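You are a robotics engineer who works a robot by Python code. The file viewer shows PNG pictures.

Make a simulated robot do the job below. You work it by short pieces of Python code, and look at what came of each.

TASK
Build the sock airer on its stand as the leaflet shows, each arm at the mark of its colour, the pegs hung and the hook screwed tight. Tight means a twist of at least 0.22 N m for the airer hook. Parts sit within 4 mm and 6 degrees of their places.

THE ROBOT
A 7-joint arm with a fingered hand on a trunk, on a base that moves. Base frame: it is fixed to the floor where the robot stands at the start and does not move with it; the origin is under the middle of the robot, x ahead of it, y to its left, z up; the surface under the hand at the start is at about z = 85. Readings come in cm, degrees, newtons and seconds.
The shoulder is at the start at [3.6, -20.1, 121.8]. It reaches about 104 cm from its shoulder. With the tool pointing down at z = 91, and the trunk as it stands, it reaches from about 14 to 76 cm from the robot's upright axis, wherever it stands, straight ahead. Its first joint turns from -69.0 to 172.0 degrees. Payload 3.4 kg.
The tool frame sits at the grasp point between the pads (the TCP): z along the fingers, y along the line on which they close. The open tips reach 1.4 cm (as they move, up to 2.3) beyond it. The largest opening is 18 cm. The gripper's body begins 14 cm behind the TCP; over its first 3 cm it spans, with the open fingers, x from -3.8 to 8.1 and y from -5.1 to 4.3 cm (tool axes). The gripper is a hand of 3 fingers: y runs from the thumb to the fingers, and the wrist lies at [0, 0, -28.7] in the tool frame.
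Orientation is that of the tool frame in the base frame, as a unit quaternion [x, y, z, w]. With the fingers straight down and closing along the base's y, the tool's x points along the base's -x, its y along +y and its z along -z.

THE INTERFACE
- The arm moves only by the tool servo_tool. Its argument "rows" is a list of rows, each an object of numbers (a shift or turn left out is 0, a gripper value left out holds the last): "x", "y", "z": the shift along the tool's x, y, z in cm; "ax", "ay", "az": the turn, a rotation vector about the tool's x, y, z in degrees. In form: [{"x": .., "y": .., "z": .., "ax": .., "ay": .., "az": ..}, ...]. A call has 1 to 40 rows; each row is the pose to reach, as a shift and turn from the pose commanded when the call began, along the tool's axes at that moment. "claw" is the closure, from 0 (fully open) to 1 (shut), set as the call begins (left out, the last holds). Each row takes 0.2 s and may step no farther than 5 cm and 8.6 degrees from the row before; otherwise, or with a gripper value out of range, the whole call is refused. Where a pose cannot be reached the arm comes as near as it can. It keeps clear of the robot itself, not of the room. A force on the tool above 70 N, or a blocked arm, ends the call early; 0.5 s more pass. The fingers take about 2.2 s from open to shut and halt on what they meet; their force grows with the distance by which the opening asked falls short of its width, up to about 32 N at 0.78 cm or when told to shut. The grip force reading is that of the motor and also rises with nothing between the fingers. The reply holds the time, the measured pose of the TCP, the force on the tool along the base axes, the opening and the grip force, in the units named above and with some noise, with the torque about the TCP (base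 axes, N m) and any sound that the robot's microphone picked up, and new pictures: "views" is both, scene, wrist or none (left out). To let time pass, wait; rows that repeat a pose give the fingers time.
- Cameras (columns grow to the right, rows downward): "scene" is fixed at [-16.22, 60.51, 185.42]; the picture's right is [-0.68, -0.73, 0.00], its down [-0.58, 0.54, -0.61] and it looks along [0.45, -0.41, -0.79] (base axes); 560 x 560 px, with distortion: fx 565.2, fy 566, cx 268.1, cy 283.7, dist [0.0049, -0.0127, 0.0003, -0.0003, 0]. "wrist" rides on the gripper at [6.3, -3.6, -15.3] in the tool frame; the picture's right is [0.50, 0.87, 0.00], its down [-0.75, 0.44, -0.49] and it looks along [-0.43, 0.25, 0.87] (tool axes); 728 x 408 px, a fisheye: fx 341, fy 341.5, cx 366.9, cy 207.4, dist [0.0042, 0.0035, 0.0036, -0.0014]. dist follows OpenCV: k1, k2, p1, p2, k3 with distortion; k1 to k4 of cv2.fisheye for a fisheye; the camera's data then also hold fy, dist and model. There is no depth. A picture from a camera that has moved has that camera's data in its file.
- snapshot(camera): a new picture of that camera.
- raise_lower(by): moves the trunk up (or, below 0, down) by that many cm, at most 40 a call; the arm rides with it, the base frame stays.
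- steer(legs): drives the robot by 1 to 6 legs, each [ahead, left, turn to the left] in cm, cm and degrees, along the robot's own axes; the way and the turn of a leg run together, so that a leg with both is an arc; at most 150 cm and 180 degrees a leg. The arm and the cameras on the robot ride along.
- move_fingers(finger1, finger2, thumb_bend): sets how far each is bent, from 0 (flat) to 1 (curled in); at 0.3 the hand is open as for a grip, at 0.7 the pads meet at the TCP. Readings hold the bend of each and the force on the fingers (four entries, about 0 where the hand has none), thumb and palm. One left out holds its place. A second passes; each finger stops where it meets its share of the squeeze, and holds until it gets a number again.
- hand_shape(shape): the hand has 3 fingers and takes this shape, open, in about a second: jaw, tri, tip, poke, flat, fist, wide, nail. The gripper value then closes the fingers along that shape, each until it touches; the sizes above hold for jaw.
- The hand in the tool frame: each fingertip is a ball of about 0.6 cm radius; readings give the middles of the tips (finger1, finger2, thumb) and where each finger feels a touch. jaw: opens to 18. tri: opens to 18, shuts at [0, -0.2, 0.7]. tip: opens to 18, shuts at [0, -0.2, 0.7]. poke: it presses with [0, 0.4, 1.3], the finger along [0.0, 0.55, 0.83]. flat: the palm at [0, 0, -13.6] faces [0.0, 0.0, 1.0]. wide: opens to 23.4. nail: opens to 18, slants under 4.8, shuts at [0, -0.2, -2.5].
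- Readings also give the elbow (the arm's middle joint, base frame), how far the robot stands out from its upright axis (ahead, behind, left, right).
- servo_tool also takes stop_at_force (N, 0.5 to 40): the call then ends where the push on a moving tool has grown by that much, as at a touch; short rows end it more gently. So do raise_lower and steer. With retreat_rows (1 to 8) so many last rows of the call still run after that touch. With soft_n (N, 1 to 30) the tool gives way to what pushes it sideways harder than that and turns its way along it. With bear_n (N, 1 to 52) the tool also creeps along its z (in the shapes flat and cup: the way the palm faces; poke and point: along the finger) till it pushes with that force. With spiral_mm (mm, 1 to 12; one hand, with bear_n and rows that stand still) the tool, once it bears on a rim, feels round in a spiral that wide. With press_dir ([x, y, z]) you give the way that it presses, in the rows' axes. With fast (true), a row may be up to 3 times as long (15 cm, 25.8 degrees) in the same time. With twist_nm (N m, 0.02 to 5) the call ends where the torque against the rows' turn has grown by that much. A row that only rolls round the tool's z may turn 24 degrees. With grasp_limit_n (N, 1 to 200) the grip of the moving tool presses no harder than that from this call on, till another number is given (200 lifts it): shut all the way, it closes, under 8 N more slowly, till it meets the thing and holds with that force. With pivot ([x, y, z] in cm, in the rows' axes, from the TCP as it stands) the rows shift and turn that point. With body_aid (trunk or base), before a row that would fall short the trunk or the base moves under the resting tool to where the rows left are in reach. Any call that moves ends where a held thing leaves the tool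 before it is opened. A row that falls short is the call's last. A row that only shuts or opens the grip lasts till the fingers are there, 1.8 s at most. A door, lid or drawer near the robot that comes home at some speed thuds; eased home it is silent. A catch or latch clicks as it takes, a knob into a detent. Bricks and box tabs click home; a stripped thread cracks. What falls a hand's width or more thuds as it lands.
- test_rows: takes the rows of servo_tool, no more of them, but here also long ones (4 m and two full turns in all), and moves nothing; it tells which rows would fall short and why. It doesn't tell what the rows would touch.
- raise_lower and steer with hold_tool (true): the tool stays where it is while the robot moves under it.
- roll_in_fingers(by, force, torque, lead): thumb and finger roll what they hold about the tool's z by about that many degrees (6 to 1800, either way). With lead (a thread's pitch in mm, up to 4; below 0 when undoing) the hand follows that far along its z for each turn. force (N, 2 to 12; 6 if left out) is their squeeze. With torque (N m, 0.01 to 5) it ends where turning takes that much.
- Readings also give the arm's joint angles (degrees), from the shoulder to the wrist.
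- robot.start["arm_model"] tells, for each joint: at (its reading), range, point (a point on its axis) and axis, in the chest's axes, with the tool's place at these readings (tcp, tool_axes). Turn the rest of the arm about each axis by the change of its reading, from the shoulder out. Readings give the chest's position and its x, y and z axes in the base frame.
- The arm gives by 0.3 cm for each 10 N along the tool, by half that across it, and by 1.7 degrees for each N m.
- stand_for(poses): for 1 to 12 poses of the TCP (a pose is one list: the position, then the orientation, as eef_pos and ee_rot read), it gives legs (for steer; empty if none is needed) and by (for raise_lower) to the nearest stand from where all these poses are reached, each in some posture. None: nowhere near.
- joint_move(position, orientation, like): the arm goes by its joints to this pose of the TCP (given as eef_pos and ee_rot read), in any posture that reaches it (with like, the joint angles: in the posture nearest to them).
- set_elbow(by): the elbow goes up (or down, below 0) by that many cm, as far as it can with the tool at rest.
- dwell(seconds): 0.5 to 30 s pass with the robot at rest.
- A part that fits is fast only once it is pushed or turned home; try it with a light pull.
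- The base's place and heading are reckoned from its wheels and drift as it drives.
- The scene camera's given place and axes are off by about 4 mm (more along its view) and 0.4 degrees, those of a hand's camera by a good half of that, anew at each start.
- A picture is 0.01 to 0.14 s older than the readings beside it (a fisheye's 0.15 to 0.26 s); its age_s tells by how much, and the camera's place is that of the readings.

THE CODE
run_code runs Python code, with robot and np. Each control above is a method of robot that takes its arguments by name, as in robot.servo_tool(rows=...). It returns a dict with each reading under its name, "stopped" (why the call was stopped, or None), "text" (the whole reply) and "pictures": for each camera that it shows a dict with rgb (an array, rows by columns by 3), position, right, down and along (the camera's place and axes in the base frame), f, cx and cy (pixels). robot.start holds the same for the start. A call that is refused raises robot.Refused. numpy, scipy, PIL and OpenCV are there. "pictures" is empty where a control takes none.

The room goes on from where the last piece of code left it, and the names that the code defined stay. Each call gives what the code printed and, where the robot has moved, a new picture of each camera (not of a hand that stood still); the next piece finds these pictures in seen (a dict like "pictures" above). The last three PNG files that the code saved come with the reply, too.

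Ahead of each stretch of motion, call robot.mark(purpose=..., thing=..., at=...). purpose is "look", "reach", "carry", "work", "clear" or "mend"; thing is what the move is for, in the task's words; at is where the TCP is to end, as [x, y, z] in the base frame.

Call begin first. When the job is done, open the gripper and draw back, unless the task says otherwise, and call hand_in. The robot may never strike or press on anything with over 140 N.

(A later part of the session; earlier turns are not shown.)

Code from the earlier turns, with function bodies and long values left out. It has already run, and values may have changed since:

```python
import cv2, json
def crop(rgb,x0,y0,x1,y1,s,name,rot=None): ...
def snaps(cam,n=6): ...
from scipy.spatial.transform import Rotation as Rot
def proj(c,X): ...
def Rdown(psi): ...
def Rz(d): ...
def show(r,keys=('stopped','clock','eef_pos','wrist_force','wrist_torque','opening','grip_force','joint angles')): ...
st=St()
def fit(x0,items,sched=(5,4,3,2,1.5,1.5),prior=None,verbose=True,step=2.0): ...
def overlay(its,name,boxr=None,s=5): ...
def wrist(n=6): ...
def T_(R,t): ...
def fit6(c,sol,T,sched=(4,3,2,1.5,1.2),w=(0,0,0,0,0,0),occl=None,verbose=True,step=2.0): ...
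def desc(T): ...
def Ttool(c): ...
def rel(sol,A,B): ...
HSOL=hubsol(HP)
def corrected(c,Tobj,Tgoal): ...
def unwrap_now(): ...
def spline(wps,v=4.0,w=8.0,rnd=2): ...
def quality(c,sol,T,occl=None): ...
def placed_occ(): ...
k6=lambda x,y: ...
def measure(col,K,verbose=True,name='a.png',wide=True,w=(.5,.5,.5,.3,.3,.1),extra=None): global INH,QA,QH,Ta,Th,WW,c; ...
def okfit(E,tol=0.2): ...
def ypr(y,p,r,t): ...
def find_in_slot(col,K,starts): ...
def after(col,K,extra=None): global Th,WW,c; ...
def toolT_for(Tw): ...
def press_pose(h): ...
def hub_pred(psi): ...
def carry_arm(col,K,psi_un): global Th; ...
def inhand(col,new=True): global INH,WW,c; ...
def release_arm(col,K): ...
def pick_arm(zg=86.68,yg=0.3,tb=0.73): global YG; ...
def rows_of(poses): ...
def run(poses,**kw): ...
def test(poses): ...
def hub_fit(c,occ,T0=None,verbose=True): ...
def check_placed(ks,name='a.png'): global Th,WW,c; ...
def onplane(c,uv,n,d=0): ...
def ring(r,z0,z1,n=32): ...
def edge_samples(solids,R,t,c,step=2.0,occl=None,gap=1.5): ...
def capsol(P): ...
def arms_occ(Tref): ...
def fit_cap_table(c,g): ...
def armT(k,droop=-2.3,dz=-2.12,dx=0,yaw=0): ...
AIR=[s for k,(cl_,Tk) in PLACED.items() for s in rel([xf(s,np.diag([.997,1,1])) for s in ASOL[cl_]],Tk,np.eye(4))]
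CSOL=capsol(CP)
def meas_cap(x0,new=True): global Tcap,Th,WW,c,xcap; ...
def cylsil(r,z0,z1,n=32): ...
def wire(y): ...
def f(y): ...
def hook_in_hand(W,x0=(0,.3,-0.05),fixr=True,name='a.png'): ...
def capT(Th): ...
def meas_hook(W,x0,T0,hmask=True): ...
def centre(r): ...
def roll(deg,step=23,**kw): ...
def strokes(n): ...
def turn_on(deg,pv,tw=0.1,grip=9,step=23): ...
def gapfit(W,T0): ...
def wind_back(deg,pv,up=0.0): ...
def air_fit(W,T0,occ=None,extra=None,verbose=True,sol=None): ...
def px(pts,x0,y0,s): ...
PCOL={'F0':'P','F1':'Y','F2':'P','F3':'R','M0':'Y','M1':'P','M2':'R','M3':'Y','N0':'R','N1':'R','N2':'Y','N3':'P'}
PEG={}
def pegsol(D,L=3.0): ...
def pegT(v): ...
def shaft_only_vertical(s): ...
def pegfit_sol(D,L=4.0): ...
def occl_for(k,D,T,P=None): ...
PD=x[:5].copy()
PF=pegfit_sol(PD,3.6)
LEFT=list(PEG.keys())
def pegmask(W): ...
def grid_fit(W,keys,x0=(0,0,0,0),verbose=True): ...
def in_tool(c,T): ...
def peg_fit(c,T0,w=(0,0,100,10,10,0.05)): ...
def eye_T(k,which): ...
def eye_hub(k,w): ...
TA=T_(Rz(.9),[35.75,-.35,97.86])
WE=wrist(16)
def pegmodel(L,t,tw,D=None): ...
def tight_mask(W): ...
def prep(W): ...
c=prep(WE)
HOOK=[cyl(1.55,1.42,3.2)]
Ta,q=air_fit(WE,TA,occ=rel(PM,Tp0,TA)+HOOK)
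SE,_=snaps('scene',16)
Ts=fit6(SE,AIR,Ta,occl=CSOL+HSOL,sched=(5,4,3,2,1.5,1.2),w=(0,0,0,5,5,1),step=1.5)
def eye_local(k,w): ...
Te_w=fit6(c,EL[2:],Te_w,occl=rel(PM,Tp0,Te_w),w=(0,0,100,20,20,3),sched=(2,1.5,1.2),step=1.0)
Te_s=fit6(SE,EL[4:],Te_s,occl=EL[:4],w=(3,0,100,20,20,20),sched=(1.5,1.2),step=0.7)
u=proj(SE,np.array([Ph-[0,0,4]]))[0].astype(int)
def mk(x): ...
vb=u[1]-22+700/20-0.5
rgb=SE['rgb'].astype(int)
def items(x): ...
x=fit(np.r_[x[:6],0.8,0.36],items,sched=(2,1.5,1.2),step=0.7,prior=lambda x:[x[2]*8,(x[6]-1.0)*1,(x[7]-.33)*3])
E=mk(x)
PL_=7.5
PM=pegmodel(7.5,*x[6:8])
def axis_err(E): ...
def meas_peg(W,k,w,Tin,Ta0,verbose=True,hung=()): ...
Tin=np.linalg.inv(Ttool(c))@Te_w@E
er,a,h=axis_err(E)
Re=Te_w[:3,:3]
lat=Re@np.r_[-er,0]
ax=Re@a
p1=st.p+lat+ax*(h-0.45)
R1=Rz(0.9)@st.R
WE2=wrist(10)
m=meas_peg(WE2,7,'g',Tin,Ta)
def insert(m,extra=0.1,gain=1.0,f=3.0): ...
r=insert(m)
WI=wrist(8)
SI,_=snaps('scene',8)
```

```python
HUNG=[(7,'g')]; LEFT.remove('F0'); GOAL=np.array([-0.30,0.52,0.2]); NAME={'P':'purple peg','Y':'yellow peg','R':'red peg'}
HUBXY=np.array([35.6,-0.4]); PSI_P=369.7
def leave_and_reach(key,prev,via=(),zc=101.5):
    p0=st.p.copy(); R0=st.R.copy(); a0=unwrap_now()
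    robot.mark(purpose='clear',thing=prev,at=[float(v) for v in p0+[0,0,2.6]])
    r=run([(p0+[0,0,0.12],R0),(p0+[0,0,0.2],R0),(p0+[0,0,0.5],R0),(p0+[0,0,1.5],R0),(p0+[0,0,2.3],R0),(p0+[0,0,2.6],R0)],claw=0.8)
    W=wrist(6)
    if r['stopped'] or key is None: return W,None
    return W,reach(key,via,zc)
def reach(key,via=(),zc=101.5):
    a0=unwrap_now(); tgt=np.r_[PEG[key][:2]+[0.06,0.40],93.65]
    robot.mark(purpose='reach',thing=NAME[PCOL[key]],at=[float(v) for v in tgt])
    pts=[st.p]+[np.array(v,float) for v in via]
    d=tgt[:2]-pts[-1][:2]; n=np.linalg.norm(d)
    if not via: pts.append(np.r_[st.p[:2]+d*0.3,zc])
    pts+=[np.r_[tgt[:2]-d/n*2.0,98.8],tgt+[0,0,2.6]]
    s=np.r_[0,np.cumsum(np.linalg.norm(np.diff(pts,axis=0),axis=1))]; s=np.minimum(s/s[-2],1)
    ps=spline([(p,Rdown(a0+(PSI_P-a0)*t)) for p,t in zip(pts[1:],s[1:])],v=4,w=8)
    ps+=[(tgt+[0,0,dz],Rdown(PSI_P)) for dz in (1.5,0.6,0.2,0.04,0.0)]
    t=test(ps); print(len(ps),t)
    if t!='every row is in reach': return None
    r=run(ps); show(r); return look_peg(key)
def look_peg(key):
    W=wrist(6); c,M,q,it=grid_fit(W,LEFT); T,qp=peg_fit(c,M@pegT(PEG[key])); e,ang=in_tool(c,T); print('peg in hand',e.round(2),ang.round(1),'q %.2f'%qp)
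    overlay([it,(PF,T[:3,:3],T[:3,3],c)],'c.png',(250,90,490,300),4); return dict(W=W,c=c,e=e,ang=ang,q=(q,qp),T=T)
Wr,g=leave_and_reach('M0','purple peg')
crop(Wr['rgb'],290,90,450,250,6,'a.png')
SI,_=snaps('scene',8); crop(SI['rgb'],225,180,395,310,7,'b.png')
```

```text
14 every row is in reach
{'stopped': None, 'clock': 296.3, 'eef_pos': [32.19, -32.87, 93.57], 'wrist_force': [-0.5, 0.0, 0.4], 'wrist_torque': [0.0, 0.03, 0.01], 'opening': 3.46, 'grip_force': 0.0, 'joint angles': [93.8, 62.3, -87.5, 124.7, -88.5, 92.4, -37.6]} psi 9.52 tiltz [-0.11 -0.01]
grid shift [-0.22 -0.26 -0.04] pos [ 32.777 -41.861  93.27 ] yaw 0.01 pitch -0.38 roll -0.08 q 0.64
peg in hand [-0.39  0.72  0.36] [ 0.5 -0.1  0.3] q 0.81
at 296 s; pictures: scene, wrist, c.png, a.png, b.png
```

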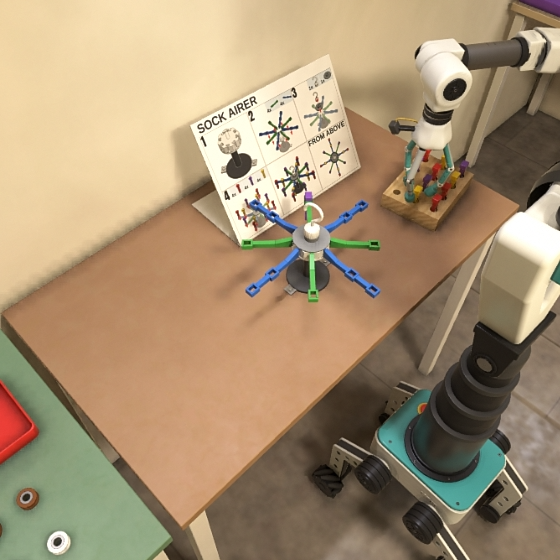

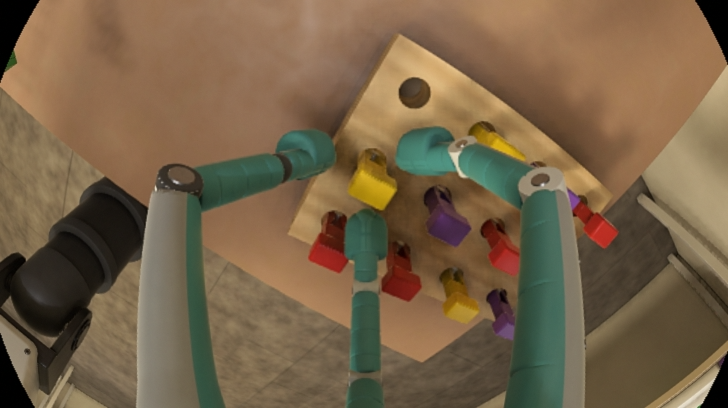

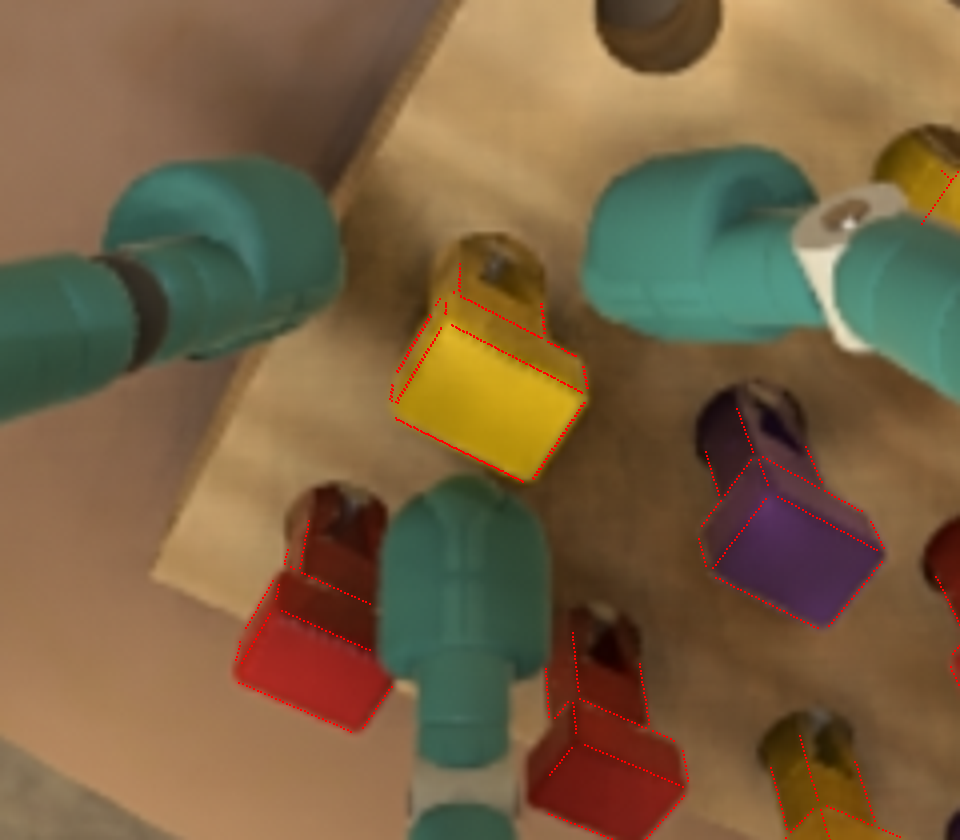

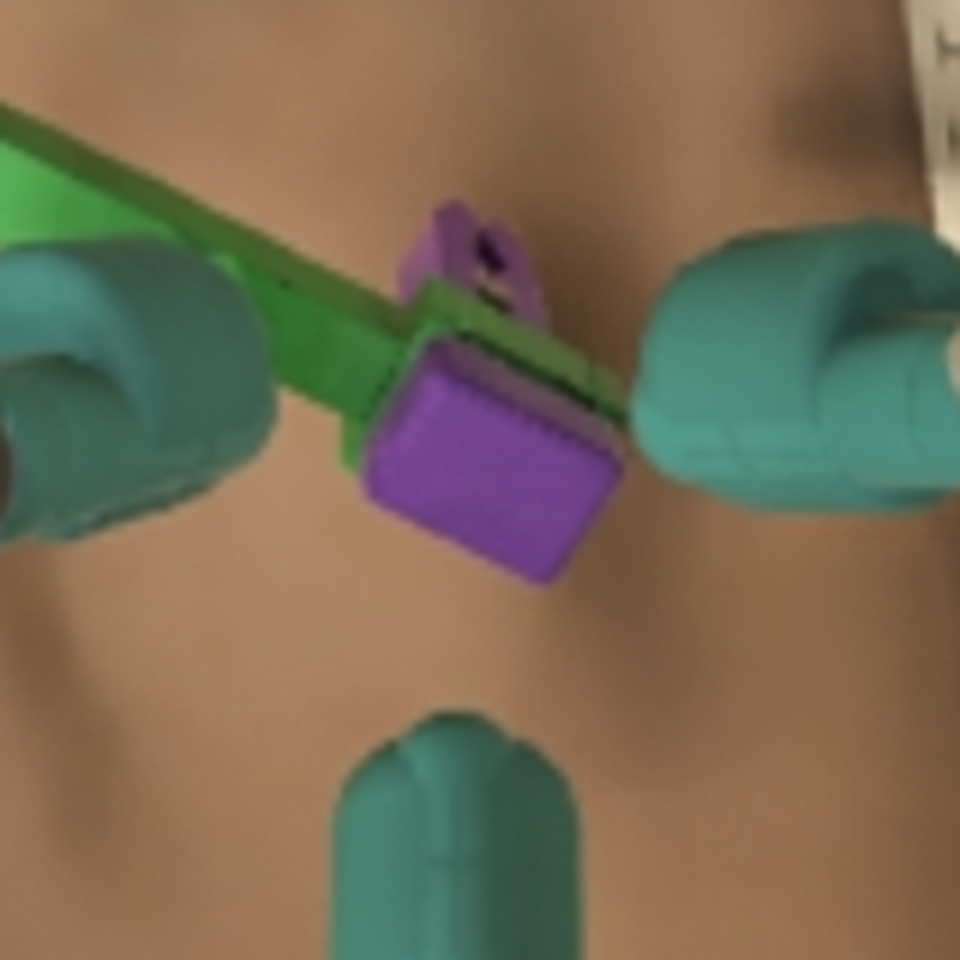

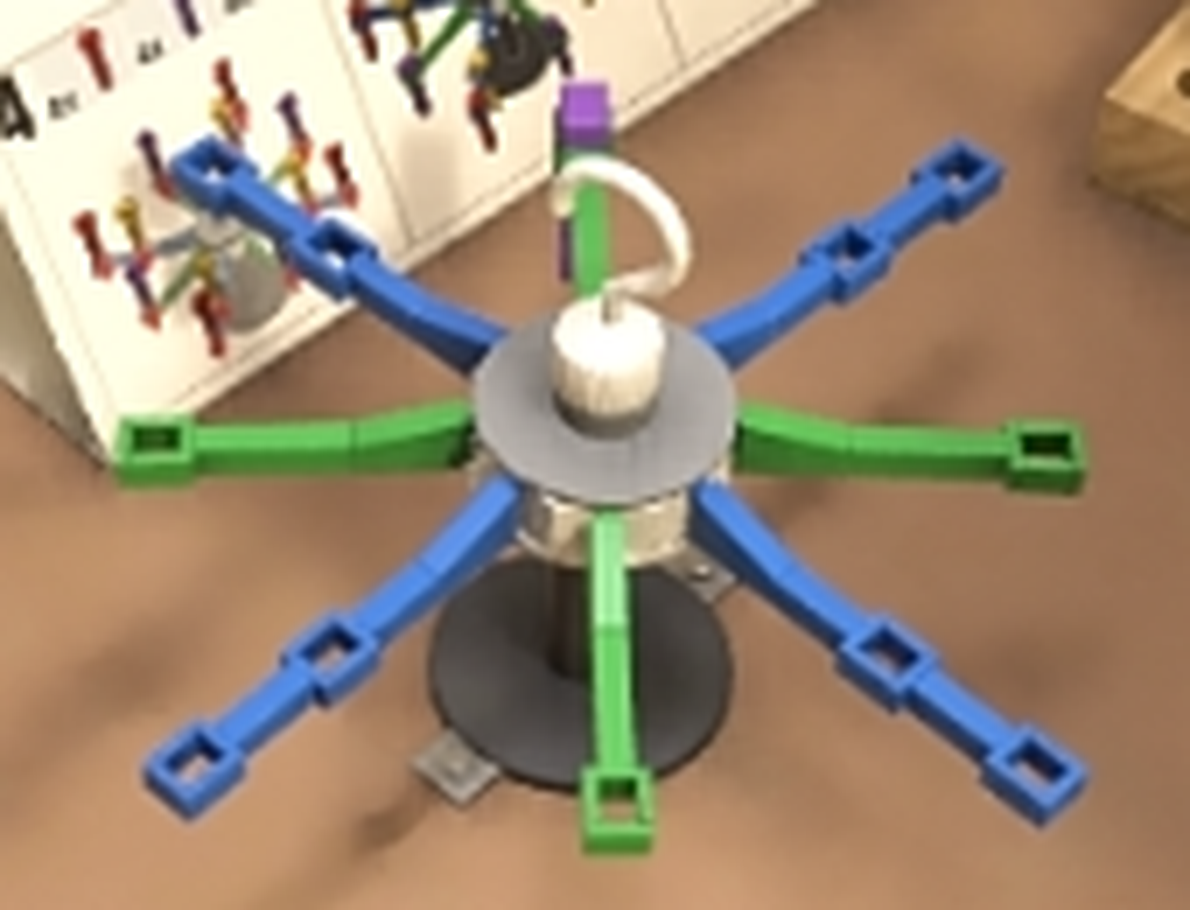

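```python
def seat_check(W,k,w):
    c=prep(W); sol=AIR+rel(PM,eye_hub(k,w)@T_(np.eye(3),[0,0,PD[2]]),np.eye(4))
    Ta,q=air_fit(W,TA,occ=HOOK,verbose=False,sol=sol); Te=Ta@eye_hub(k,w); EL=eye_local(k,w)
    Tp=fit6(c,PM,Te@T_(np.eye(3),[0,0,PD[2]]),occl=rel(EL,np.eye(4),T_(np.eye(3),[0,0,PD[2]])),w=(1,1,0,.3,.3,.05),sched=(3,2,1.5,1.2),step=0.7,verbose=False)
    print('seat',(k,w),desc(np.linalg.inv(Te)@Tp),'q %.2f %.2f'%(q,quality(c,PM,Tp,rel(EL,Te,Tp))))
seat_check(Wr,7,'g')
N_=np.array([[0,1,0],[1,0,0],[0,0,-1.]])
def grip(g):
    d=Ttool(g['c'])[:3,:3]@(g['e']-GOAL); Pg=st.p+d*[0.8,0.8,1.0]; R=Rz(float(np.clip(g['ang'][0],-4,4)))@st.R if abs(g['ang'][0])>1.5 else st.R
    r=run([(Pg,R)]*5,claw=1.0,grasp_limit_n=9); print('grip',r['opening'],r['grip_force'],r['finger forces'],r['fingertips'])
    return r
def carry(key,k,w,psi,via=(),h=1.5):
    Ee=TA@eye_hub(k,w); off=Rdown(psi)@np.array([-0.33,0.6,0]); Ph=np.r_[Ee[:2,3]-off[:2]+[0.2,-0.05],Ee[2,3]+PL_+h-0.1]
    robot.mark(purpose='carry',thing=NAME[PCOL[key]],at=[float(Ph[0]),float(Ph[1]),float(Ee[2,3]+1.25)])
    p0=st.p.copy(); R0=st.R.copy(); a0=unwrap_now()
    ps=[(p0+[0,0,d],R0) for d in (0.3,1.2,2.6,4.4)]
    nxt=np.array(via[0][:2]) if via else Ph[:2]; d=nxt-p0[:2]; n=np.linalg.norm(d); u_=d/n
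    # clear of the other heads first, high enough before the airer's rim
    pts=[ps[-1][0],np.r_[p0[:2]+u_*0.6,102.0],np.r_[p0[:2]+u_*min(7.0,n*0.5),106.6]]+[np.r_[v[:2],106.8] for v in via]
    d=Ph[:2]-pts[-1][:2]; pts+=[np.r_[Ph[:2]-d/np.linalg.norm(d)*1.2,106.8],Ph+[0,0,0.75]]
    s=np.r_[0,np.cumsum(np.linalg.norm(np.diff(pts,axis=0),axis=1))]; s=np.clip((s-s[1])/(s[-2]-s[1]),0,1)
    sp,sR=st.p,st.R; st.p,st.R=ps[-1]
    ps+=spline([(p,Rdown(a0+(psi-a0)*t)) for p,t in zip(pts[1:],s[1:])],v=3.8,w=8)
    st.p,st.R=sp,sR
    ps+=[(Ph+[0,0,dz],Rdown(psi)) for dz in (0.25,0.05,0.0)]
    P_=np.array([p for p,_ in ps]); rr=np.linalg.norm(P_[:,:2]-HUBXY,axis=1)
    t=test(ps); print(len(ps),t,'nearest to hook %.1f'%rr.min(),'lowest over airer %.1f'%P_[:-4][rr[:-4]<20,2].min())
    if t!='every row is in reach' or rr.min()<7.3: return None
    r=run(ps); show(r); LEFT.remove(key)
    W=wrist(10); return meas_peg(W,k,w,T_(N_,[-0.33,0.6,0.18]),TA,hung=HUNG)
r=grip(g)
if 1.3<r['opening']<1.9: m=carry('M0',2,'i',360.9,via=[(27.3,-8),(27.0,3)])
```

```text
seat (7, 'g') pos [-0.019 -0.024  1.012] yaw 0.04 pitch -0.01 roll -0.01 q 0.79 0.70
grip 1.26 8.9 [7.8, 8.0, 0.0, 0.1, 5.7, 0.1] [[1.03, 0.43, 0.7], [-1.26, 0.62, 0.63], [0.03, -0.98, 0.59]]
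at 298 s; pictures: scene, wrist
```

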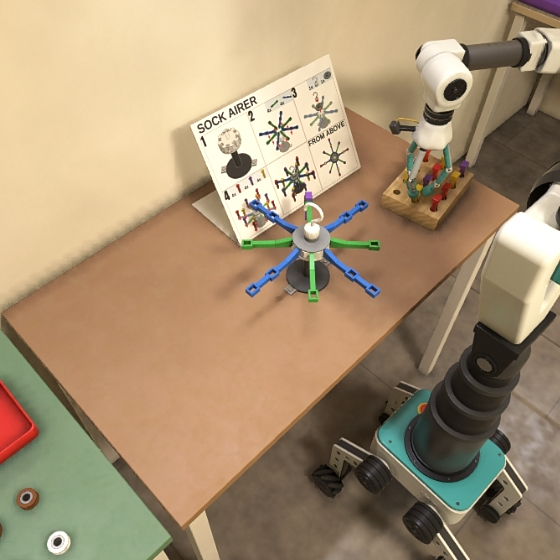

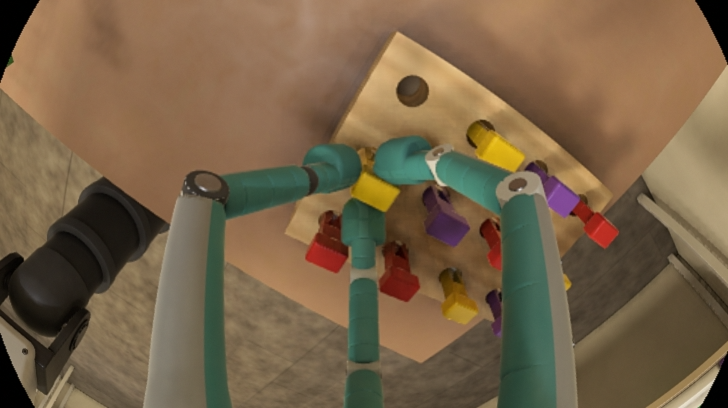

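```python
W=wrist(10); c=prep(W); crop(W['rgb'],310,110,430,250,7,'a.png')
c2,M,q,it=grid_fit(W,[k for k in LEFT if k!='M0']); c=prep(W)
T0=Ttool(c)@T_(N_,[-0.35,0.85,0.2]); T=fit6(c,PF,T0,w=(0,0,10,.3,.3,.05),sched=(4,3,2,1.5,1.2),step=0.7); print(in_tool(c,T),quality(c,PF,T),desc(np.linalg.inv(M@pegT(PEG['M0']))@T))
overlay([(PF,T[:3,:3],T[:3,3],c)],'b.png',(310,110,430,250),7); print(st.r['text'])
```

```text
grid shift [-0.13 -0.11  0.04] pos [ 32.963 -42.529  93.346] yaw -0.14 pitch -0.38 roll -0.04 q 0.61
n 187 med|e| 0.14 inl 0.96
(array([-0.396,  0.925,  0.369]), array([ 1.587,  0.298, -1.21 ])) 0.8918918918918919 pos [-0.426  0.079 -0.212] yaw -178.45 pitch 0.37 roll -1.51
clock: 297.9
eef_pos: [32.1, -33.07, 93.53]
ee_rot: [0.997, 0.083, -0.001, 0.0]
wrist_force: [0.3, -0.5, 0.0]
mean force: [0.15, -0.04, 0.08]
wrist_torque: [0.02, -0.01, -0.02]
opening: 1.26
grip_force: 8.9
shape: jaw
bend: [0.68, 0.67, 0.68]
finger forces: [7.8, 8.0, 0.0, 0.1, 5.7, 0.1]
fingertips: [[1.03, 0.43, 0.7], [-1.26, 0.62, 0.63], [0.03, -0.98, 0.59]]
touch: [[0.7, 0.49, 0.7], [-0.96, 0.63, 0.64], [-0.01, -0.49, 0.71]]
joint angles: [93.6, 62.7, -87.5, 124.7, -88.7, 92.3, -37.9]
elbow: [17.93, -65.3, 121.19]
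joints allow a turn about the tool's z of: [210.0, -130.0]
trunk travel left (down, up): [-31.7, 22.6]
robot x, y, heading: [-5.89, -12.14, -0.6]
stands out: [48.9, 27.6, 27.0, 60.5]
chest position: [-3.78, -12.78, 120.92]
chest axes: [[0.9981, -0.0086, -0.0617], [0.0089, 0.9999, 0.0048], [0.0617, -0.0053, 0.9981]]
at 298 s; pictures: a.png, b.png
```

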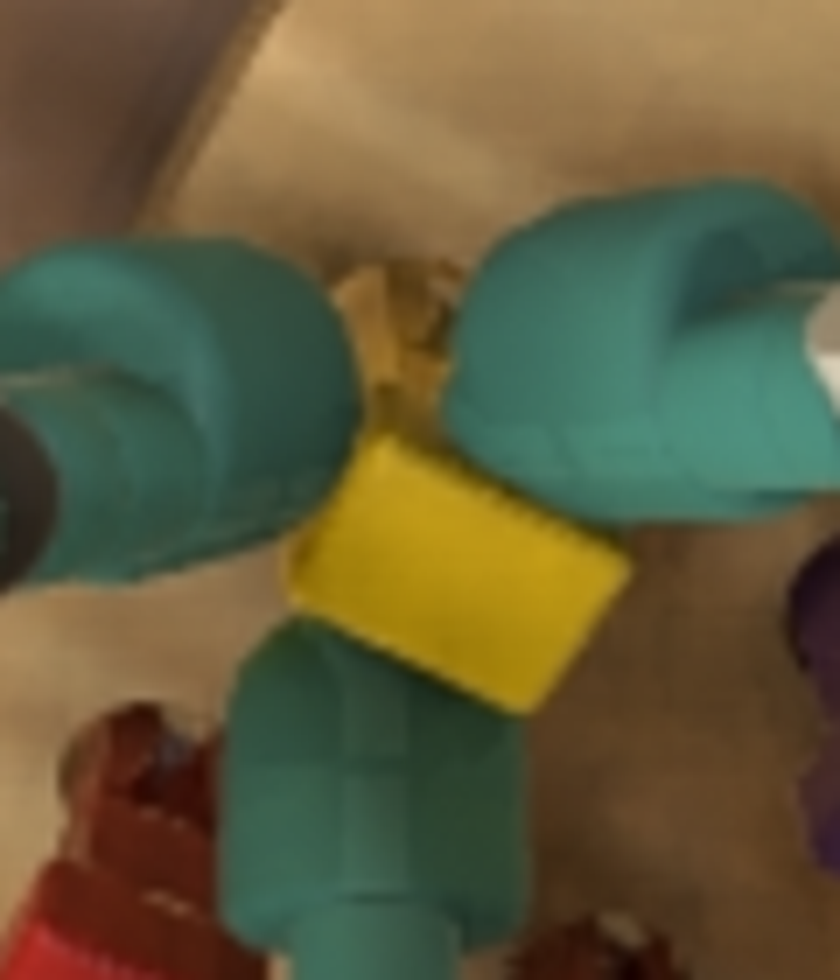

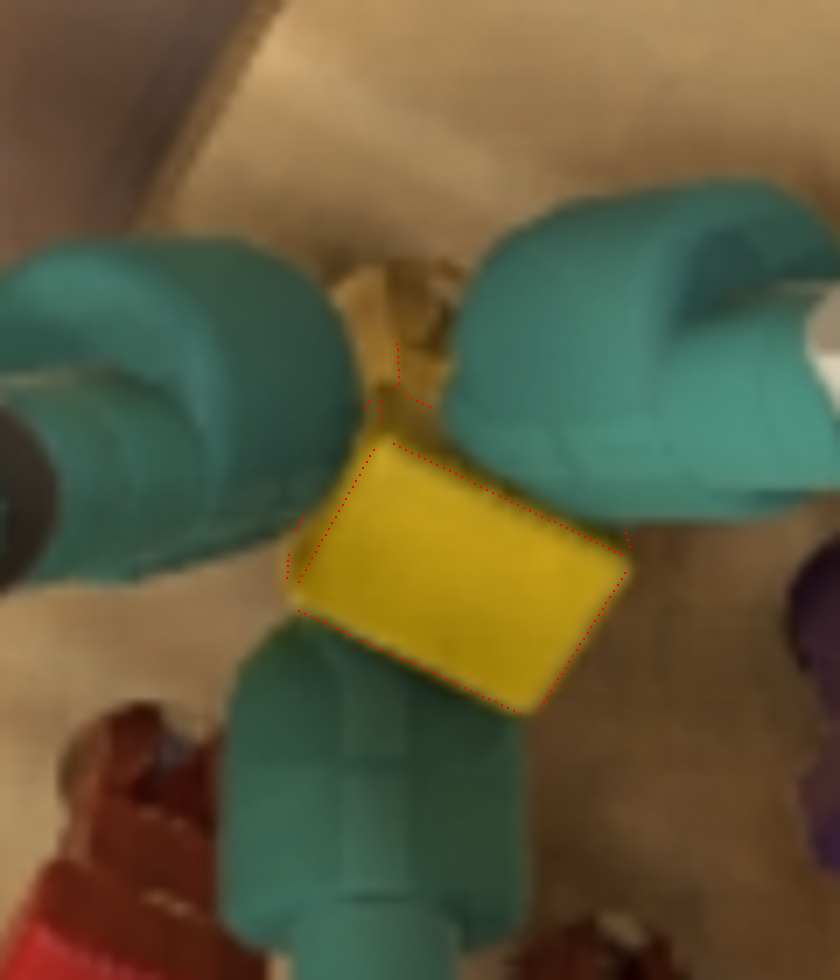

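```python
def carry(key,k,w,psi,via=(),h=1.5,hin=(-0.33,0.6,0.18)):
    Ee=TA@eye_hub(k,w); off=Rdown(psi)@np.array([-0.33,0.55,0]); Ph=np.r_[Ee[:2,3]-off[:2]+[0.2,-0.05],Ee[2,3]+PL_+h-0.1]
    robot.mark(purpose='carry',thing=NAME[PCOL[key]],at=[float(Ph[0]),float(Ph[1]),float(Ee[2,3]+1.25)])
    p0=st.p.copy(); R0=st.R.copy(); a0=unwrap_now()
    ps=[(p0+[0,0,d],R0) for d in (0.3,1.2,2.6,4.4)]
    nxt=np.array(via[0][:2]) if via else Ph[:2]; d=nxt-p0[:2]; n=np.linalg.norm(d); u_=d/n
    pts=[ps[-1][0],np.r_[p0[:2]+u_*0.6,102.3],np.r_[p0[:2]+u_*min(6.5,n*0.5),106.9]]+[np.r_[v[:2],107.0] for v in via]
    d=Ph[:2]-pts[-1][:2]; pts+=[np.r_[Ph[:2]-d/np.linalg.norm(d)*1.2,107.0],Ph+[0,0,0.75]]
    s=np.r_[0,np.cumsum(np.linalg.norm(np.diff(pts,axis=0),axis=1))]; s=np.clip((s-s[1])/(s[-2]-s[1]),0,1)
    sp,sR=st.p,st.R; st.p,st.R=ps[-1]
    ps+=spline([(p,Rdown(a0+(psi-a0)*t)) for p,t in zip(pts[1:],s[1:])],v=3.8,w=8)
    st.p,st.R=sp,sR
    ps+=[(Ph+[0,0,dz],Rdown(psi)) for dz in (0.25,0.05,0.0)]
    P_=np.array([p for p,_ in ps]); rr=np.linalg.norm(P_[:,:2]-HUBXY,axis=1)
    far=np.linalg.norm(P_[:,:2]-Ph[:2],axis=1)>2.5; low=P_[(rr<20)&far,2].min() if ((rr<20)&far).any() else 107
    t=test(ps); print(len(ps),t,'nearest to hook %.1f'%rr.min(),'lowest over airer %.1f'%low)
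    if t!='every row is in reach' or rr.min()<7.3 or low<105.8: return None
    r=run(ps); show(r); LEFT.remove(key)
    W=wrist(10); m=meas_peg(W,k,w,T_(N_,hin),TA,hung=HUNG); m['W']=W; return m
m=carry('M0',2,'i',360.9,via=[(27.3,-8),(27.0,3)],hin=(-0.38,0.9,0.3))
```

```text
23 every row is in reach nearest to hook 8.1 lowest over airer 106.9
{'stopped': None, 'clock': 303.4, 'eef_pos': [36.33, 11.66, 105.13], 'wrist_force': [-0.8, -0.3, 0.4], 'wrist_torque': [0.0, 0.03, -0.01], 'opening': 1.38, 'grip_force': 9.1, 'joint angles': [109.1, -8.9, -88.7, 72.0, -74.9, 93.8, -9.8]} psi 0.69 tiltz [-0.23 -0.23]
airer pos [35.555 -0.448 97.978] yaw 0.86 pitch -0.23 roll -0.04 q 0.90
q peg 0.83 eye 0.97 in hand [-0.23  0.95 -0.01] [ 0.3  2.5 -0.3] | axis off [-0.153  0.595] tip h 1.29 yaw 0.3 lean [-4.6 -0.8] eye shift [0.02 0.01]
at 303 s; pictures: scene, wrist, a.png
```

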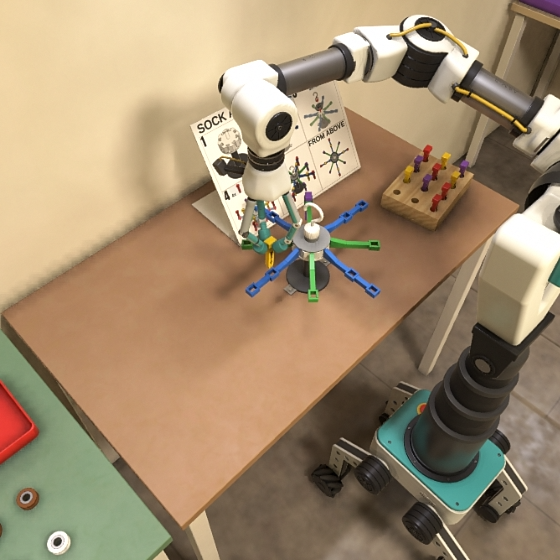

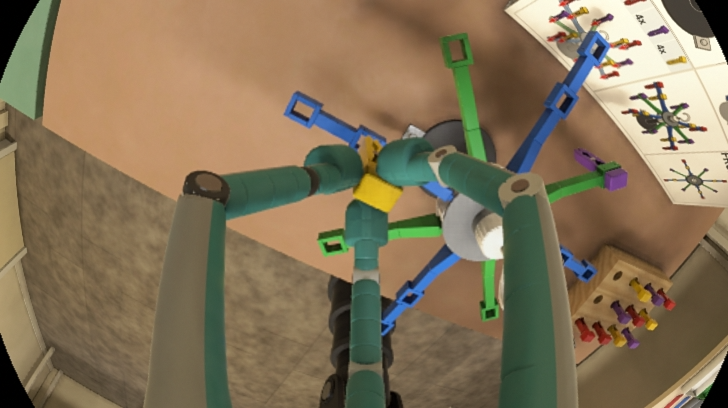

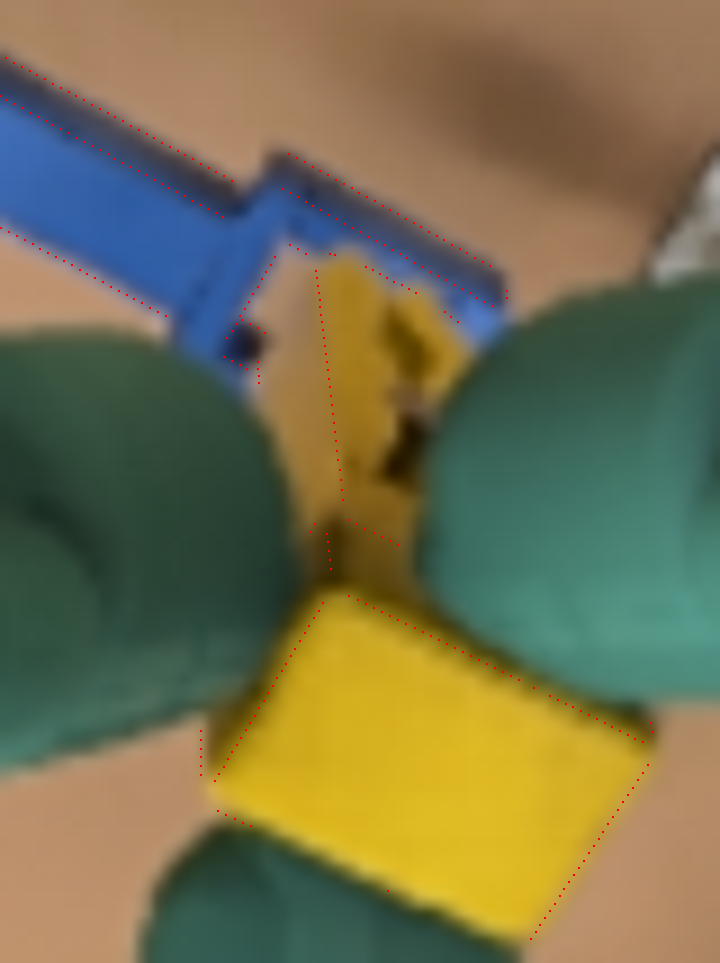

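```python
def scene_mask(S):
    rgb=S['rgb'].astype(int); R_,G_,B_=rgb[...,0],rgb[...,1],rgb[...,2]
    teal=(G_>R_+10)&(B_>R_+2)&(G_>B_-4)
    return cv2.dilate(teal.astype(np.uint8),np.ones((3,3),np.uint8))>0
TS=Ts.copy()
def meas_peg(W,k,w,Tin,Ta0,verbose=True,hung=(),S=None):
    c=prep(W); Tt=Ttool(c); Tp=Tt@Tin; zin=Tin[2,3]
    occ=HOOK+[s for kk,ww in hung for s in rel(PM,eye_hub(kk,ww)@T_(np.eye(3),[0,0,PD[2]]),np.eye(4))]
    Ta,qa=air_fit(W,Ta0,occ=rel(PM,Tp,Ta0)+occ,verbose=verbose)
    EL=eye_local(k,w); Te=Ta@eye_hub(k,w); occe=rel(occ,np.eye(4),eye_hub(k,w))
    best=None
    for d in ((0,0),(.25,0),(-.25,0),(0,.25),(0,-.25)):
        T0=Tp@ypr(0,np.degrees(d[0]/7.5),np.degrees(d[1]/7.5),[0,0,0])
        T=fit6(c,PM,T0,w=(0,0,300,0.1,0.1,0.05),sched=(4,3,2,1.5,1.2),step=0.7,verbose=False); q=quality(c,PM,T)
        if best is None or q>best[0]+0.02: best=(q,T)
    qp,Tp=best
    Te=fit6(c,EL[2:],Te,occl=rel(PM,Tp,Te)+occe+EL[:2],w=(0,0,100,20,20,3),sched=(2,1.5,1.2),step=1.0,verbose=False); qe=quality(c,EL[2:],Te,rel(PM,Tp,Te)+occe)
    E=np.linalg.inv(Te)@Tp; er,a,h=axis_err(E); e,ang=in_tool(c,Tp); yw=(np.degrees(np.arctan2(E[1,0],E[0,0]))+90)%180-90
    if verbose: print('q peg %.2f eye %.2f'%(qp,qe),'in hand',e.round(2),ang.round(1),'| axis off',er.round(3),'tip',(E@[0,0,-PL_,1])[:3].round(2),'yaw %.1f'%yw,'lean',np.degrees(a[:2]).round(1),'eye shift',(np.linalg.inv(Ta@eye_hub(k,w))@Te)[:2,3].round(2))
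    overlay([(PM,Tp[:3,:3],Tp[:3,3],c),(EL,Te[:3,:3],Te[:3,3],c,rel(PM,Tp,Te))],'a.png',(330,108,410,215),9)
    m=dict(W=W,c=c,Ta=Ta,Te=Te,Tp=Tp,E=E,er=er,a=a,h=h,yaw=yw,q=(qa,qp,qe),Tin=np.linalg.inv(Tt)@Tp,k=k,w=w)
    if S is not None: scene_check(m,S)
    return m
def scene_check(m,S):
    k,w=m['k'],m['w']; EL=eye_local(k,w); Te=TS@eye_hub(k,w); E=m['E']; S['mask']=scene_mask(S)
    oc=rel(PM,E,np.eye(4))
    Te=fit6(S,EL[3:],Te,occl=oc+EL[:3],w=(10,3,100,20,20,20),sched=(1.5,1.2),step=0.7,verbose=False)
    B=Te@E; sh=pegmodel(PL_,0.5,0.36)[1]; sh[0][sh[0][:,2]>-2,2]=-3.0
    # slide of the shaft across the line of sight
    v=B[:3,3]-S['position']; n=np.cross(v,[0,0,1.]); n/=np.linalg.norm(n)
    shv=(sh[0],sh[1],[e for e in sh[2] if abs(sh[0][e[0],2]-sh[0][e[1],2])>2])
    try:
        x=fit([0.],lambda x:[([shv],B[:3,:3],B[:3,3]+n*x[0],S)],sched=(1.5,1.2),step=0.7,verbose=False)
        print('scene says the shaft is off by %.3f along'%x[0],(Te[:3,:3].T@n)[:2].round(2),'q %.2f'%quality(S,[shv],T_(B[:3,:3],B[:3,3]+n*x[0])))
    except Exception as ex: print('scene: no view')
    u=proj(S,Te[:3,3][None])[0].astype(int); S2=dict(S); S2['mask']=None
    overlay([(PM,B[:3,:3],B[:3,3],S2),(EL,Te[:3,:3],Te[:3,3],S2,oc)],'b.png',(u[0]-22,u[1]-42,u[0]+22,u[1]+14),17)
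def aim(m,h,res=1.0):
    """commanded pose that stands the peg on the eye's axis with its end h above the eye"""
    E=m['E']; a=m['a']; lean=np.degrees(np.arcsin(a[:2])); want=np.clip(lean,-res,res)
    b=np.r_[np.sin(np.radians(want)),0]; b[2]=-np.sqrt(1-b[0]**2-b[1]**2)
    rv=np.cross(a,b); Rc=Rot.from_rotvec(rv).as_matrix()
    if abs(m['yaw'])>0.8: Rc=Rz(-m['yaw'])@Rc
    tip=np.array([0,0,-0.4])+b*((h+0.4)/b[2]); G=T_(Rc@E[:3,:3],tip-b*PL_)
    p,R=corrected(m['c'],m['Tp'],m['Te']@G); return p,R,m['Te'][:3,:3]@b
def approach(m,h=0.45):
    p,R,ax=aim(m,h); d=max(m['h']-h,0.3); print('shift',(p-st.p).round(2),'turn',np.degrees(Rot.from_matrix(st.R.T@R).as_rotvec()).round(1))
    r=run([(p-ax*d*0.75,R),(p-ax*d*0.45,R),(p-ax*0.18,R),(p-ax*0.04,R),(p,R)],stop_at_force=3); show(r,('stopped','clock','eef_pos','wrist_force','opening'))
    W=wrist(10); S,_=snaps('scene',10); return meas_peg(W,m['k'],m['w'],m['Tin'],m['Ta'],hung=HUNG,S=S)
S,_=snaps('scene',10); Tin=m['Tin'].copy(); Tin[:3,3]=[-0.3,0.98,0.16]
m=meas_peg(m['W'],2,'i',Tin,m['Ta'],hung=HUNG,S=S)
if min(m['q'])>0.7: m=approach(m)
```

```text
airer pos [35.555 -0.448 97.978] yaw 0.86 pitch -0.24 roll -0.04 q 0.90
q peg 0.85 eye 0.97 in hand [-0.29  1.    0.16] [-0.1  2.8 -0.2] | axis off [-0.137  0.548] tip [-0.01  0.57  1.13] yaw -0.0 lean [-4.9 -0.7] eye shift [0.02 0.01]
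scene says the shaft is off by -0.134 along [ 0.71 -0.71] q 1.00
shift [-0.56  0.46 -0.74] turn [-3.9 -0.  -0. ]
{'stopped': None, 'clock': 304.8, 'eef_pos': [35.7, 12.19, 104.55], 'wrist_force': [-0.4, -0.4, 0.0], 'opening': 1.38} psi 0.80 tiltz [ 0.03 -4.12]
airer pos [35.646 -0.296 97.86 ] yaw 0.78 pitch -0.36 roll -0.13 q 0.92
q peg 0.77 eye 1.00 in hand [-0.3   1.    0.16] [ 0.   2.7 -0.2] | axis off [ 0.042 -0.054] tip [ 0.06 -0.05  0.5 ] yaw 0.0 lean [-0.9 -0.5] eye shift [0.03 0.01]
scene says the shaft is off by 0.080 along [ 0.71 -0.71] q 0.67
at 305 s; pictures: scene, wrist, a.png, b.png
```

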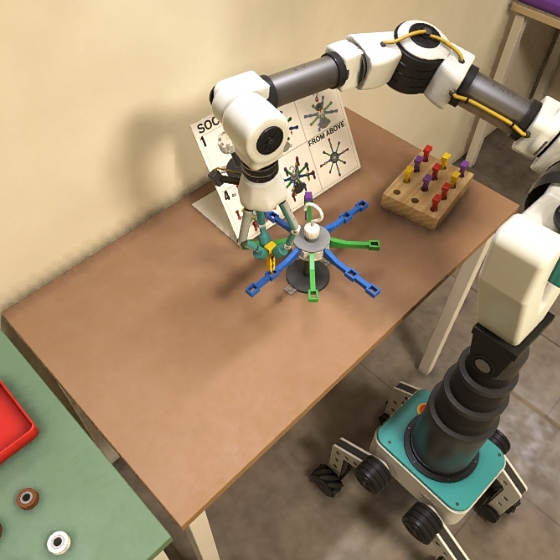

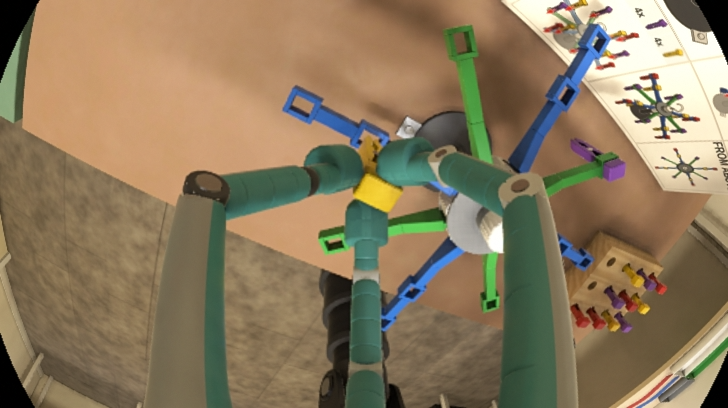

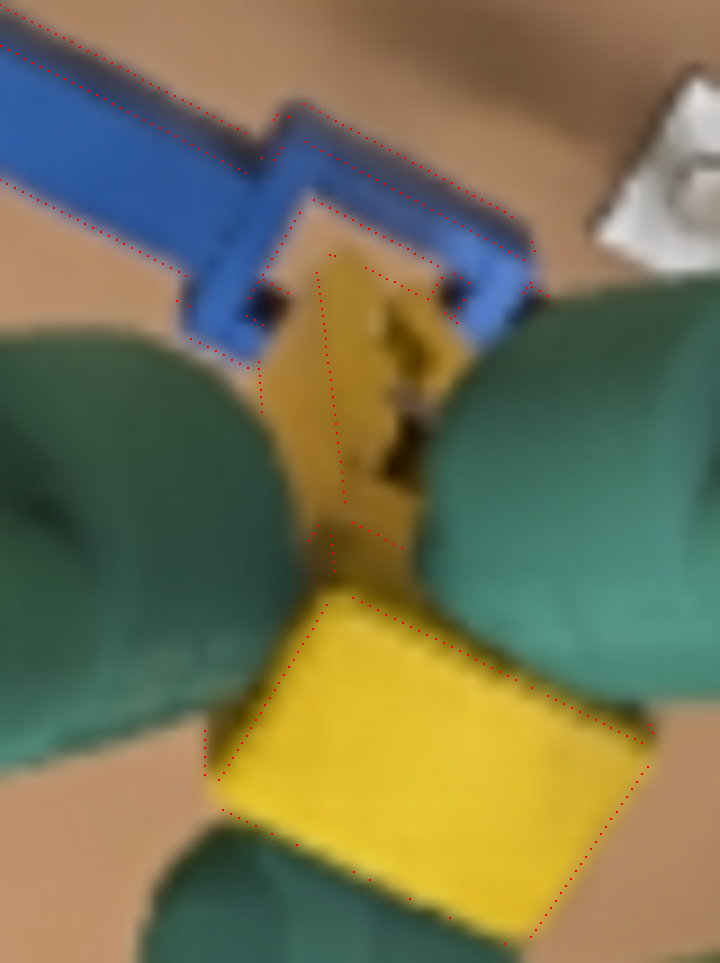

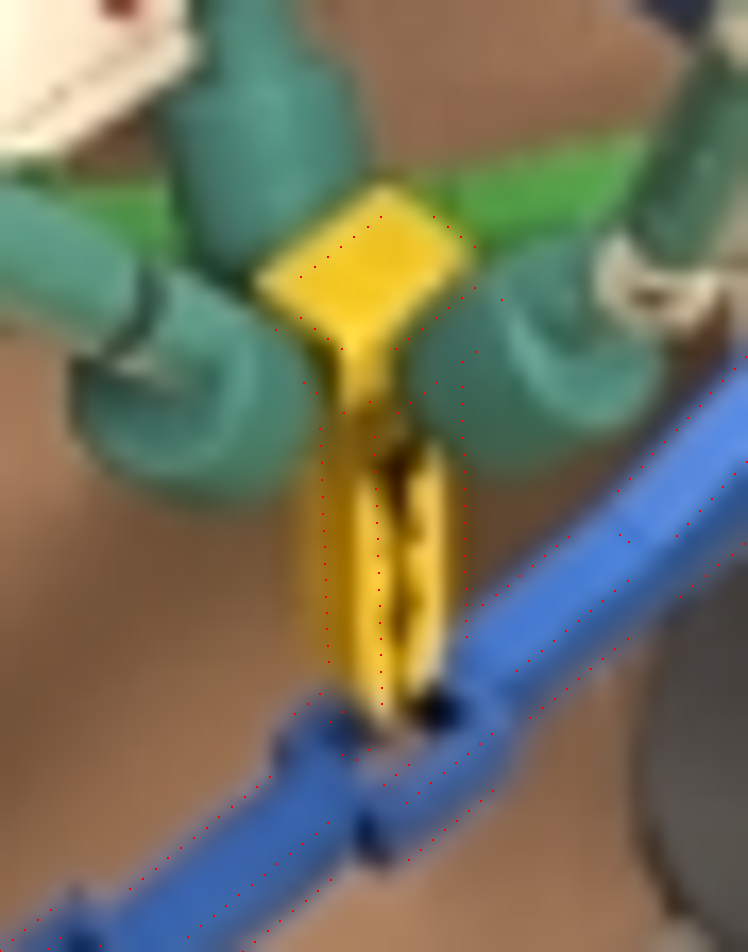

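```python
S,_=snaps('scene',16); S['mask']=scene_mask(S)
def joint(m,S,name='b.png',shift=(0,0,0)):
    k,w=m['k'],m['w']; EL=eye_local(k,w); Tes=TS@eye_hub(k,w); E0=m['E']; c=m['c']; Tew=m['Te']
    oc=rel(PM,E0,np.eye(4))
    Tes2=fit6(S,EL[3:],Tes,occl=oc+EL[:3],w=(10,3,100,20,20,20),sched=(1.5,1.2),step=0.7,verbose=True); print('scene eye shift',(np.linalg.inv(Tes)@Tes2)[:3,3].round(2))
    mk=lambda x:T_(np.eye(3),x[:3])@E0@ypr(x[3],x[4],x[5],[0,0,0])
    def items(x):
        E=mk(x); A=Tew@E; B=Tes2@E; return [(PM,A[:3,:3],A[:3,3],c),(PM,B[:3,:3],B[:3,3],S)]
    x=fit(np.r_[shift,0,0,0],items,sched=(2.5,2,1.5,1.2),step=0.7); E=mk(x)
    print(x.round(2),'tip',(E@[0,0,-PL_,1])[:3].round(2),axis_err(E)[0].round(2),in_tool(c,Tew@E))
    its=items(x); u=proj(S,Tes2[:3,3][None])[0].astype(int); S2=dict(S); S2['mask']=None
    overlay([(PM,its[1][1],its[1][2],S2),(EL,Tes2[:3,:3],Tes2[:3,3],S2,rel(PM,E,np.eye(4)))],name,(u[0]-22,u[1]-42,u[0]+22,u[1]+14),17)
    overlay([its[0]],'a.png',(330,108,410,215),9)
    return E
E=joint(m,S,shift=(-0.08,0.14,0.33))
S2=dict(S); S2['mask']=None
T2=fit6(S2,AIR,TS,occl=CSOL+HSOL,sched=(2,1.5,1.2),w=(0,0,0,0,0,0),step=1.0); print(desc(T2),desc(TS))
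overlay([(AIR,TS[:3,:3],TS[:3,3],S2,CSOL+HSOL)],'c.png',(235,225,325,305),12)
```

```text
n 164 med|e| 0.11 inl 0.96
scene eye shift [0.03 0.01 0.  ]
n 283 med|e| 0.22 inl 0.83
[-0.09  0.11  0.28 -0.75  1.12  0.29] tip [-0.18  0.11  0.78] [-0.22  0.1 ] (array([-0.188,  0.922, -0.123]), array([-0.721,  3.782,  0.042]))
n 856 med|e| 0.16 inl 0.91
pos [35.881  0.092 97.597] yaw 1.71 pitch -0.05 roll 0.09 pos [35.878  0.09  97.59 ] yaw 1.71 pitch -0.04 roll 0.07
at 305 s; pictures: b.png, a.png, c.png
```

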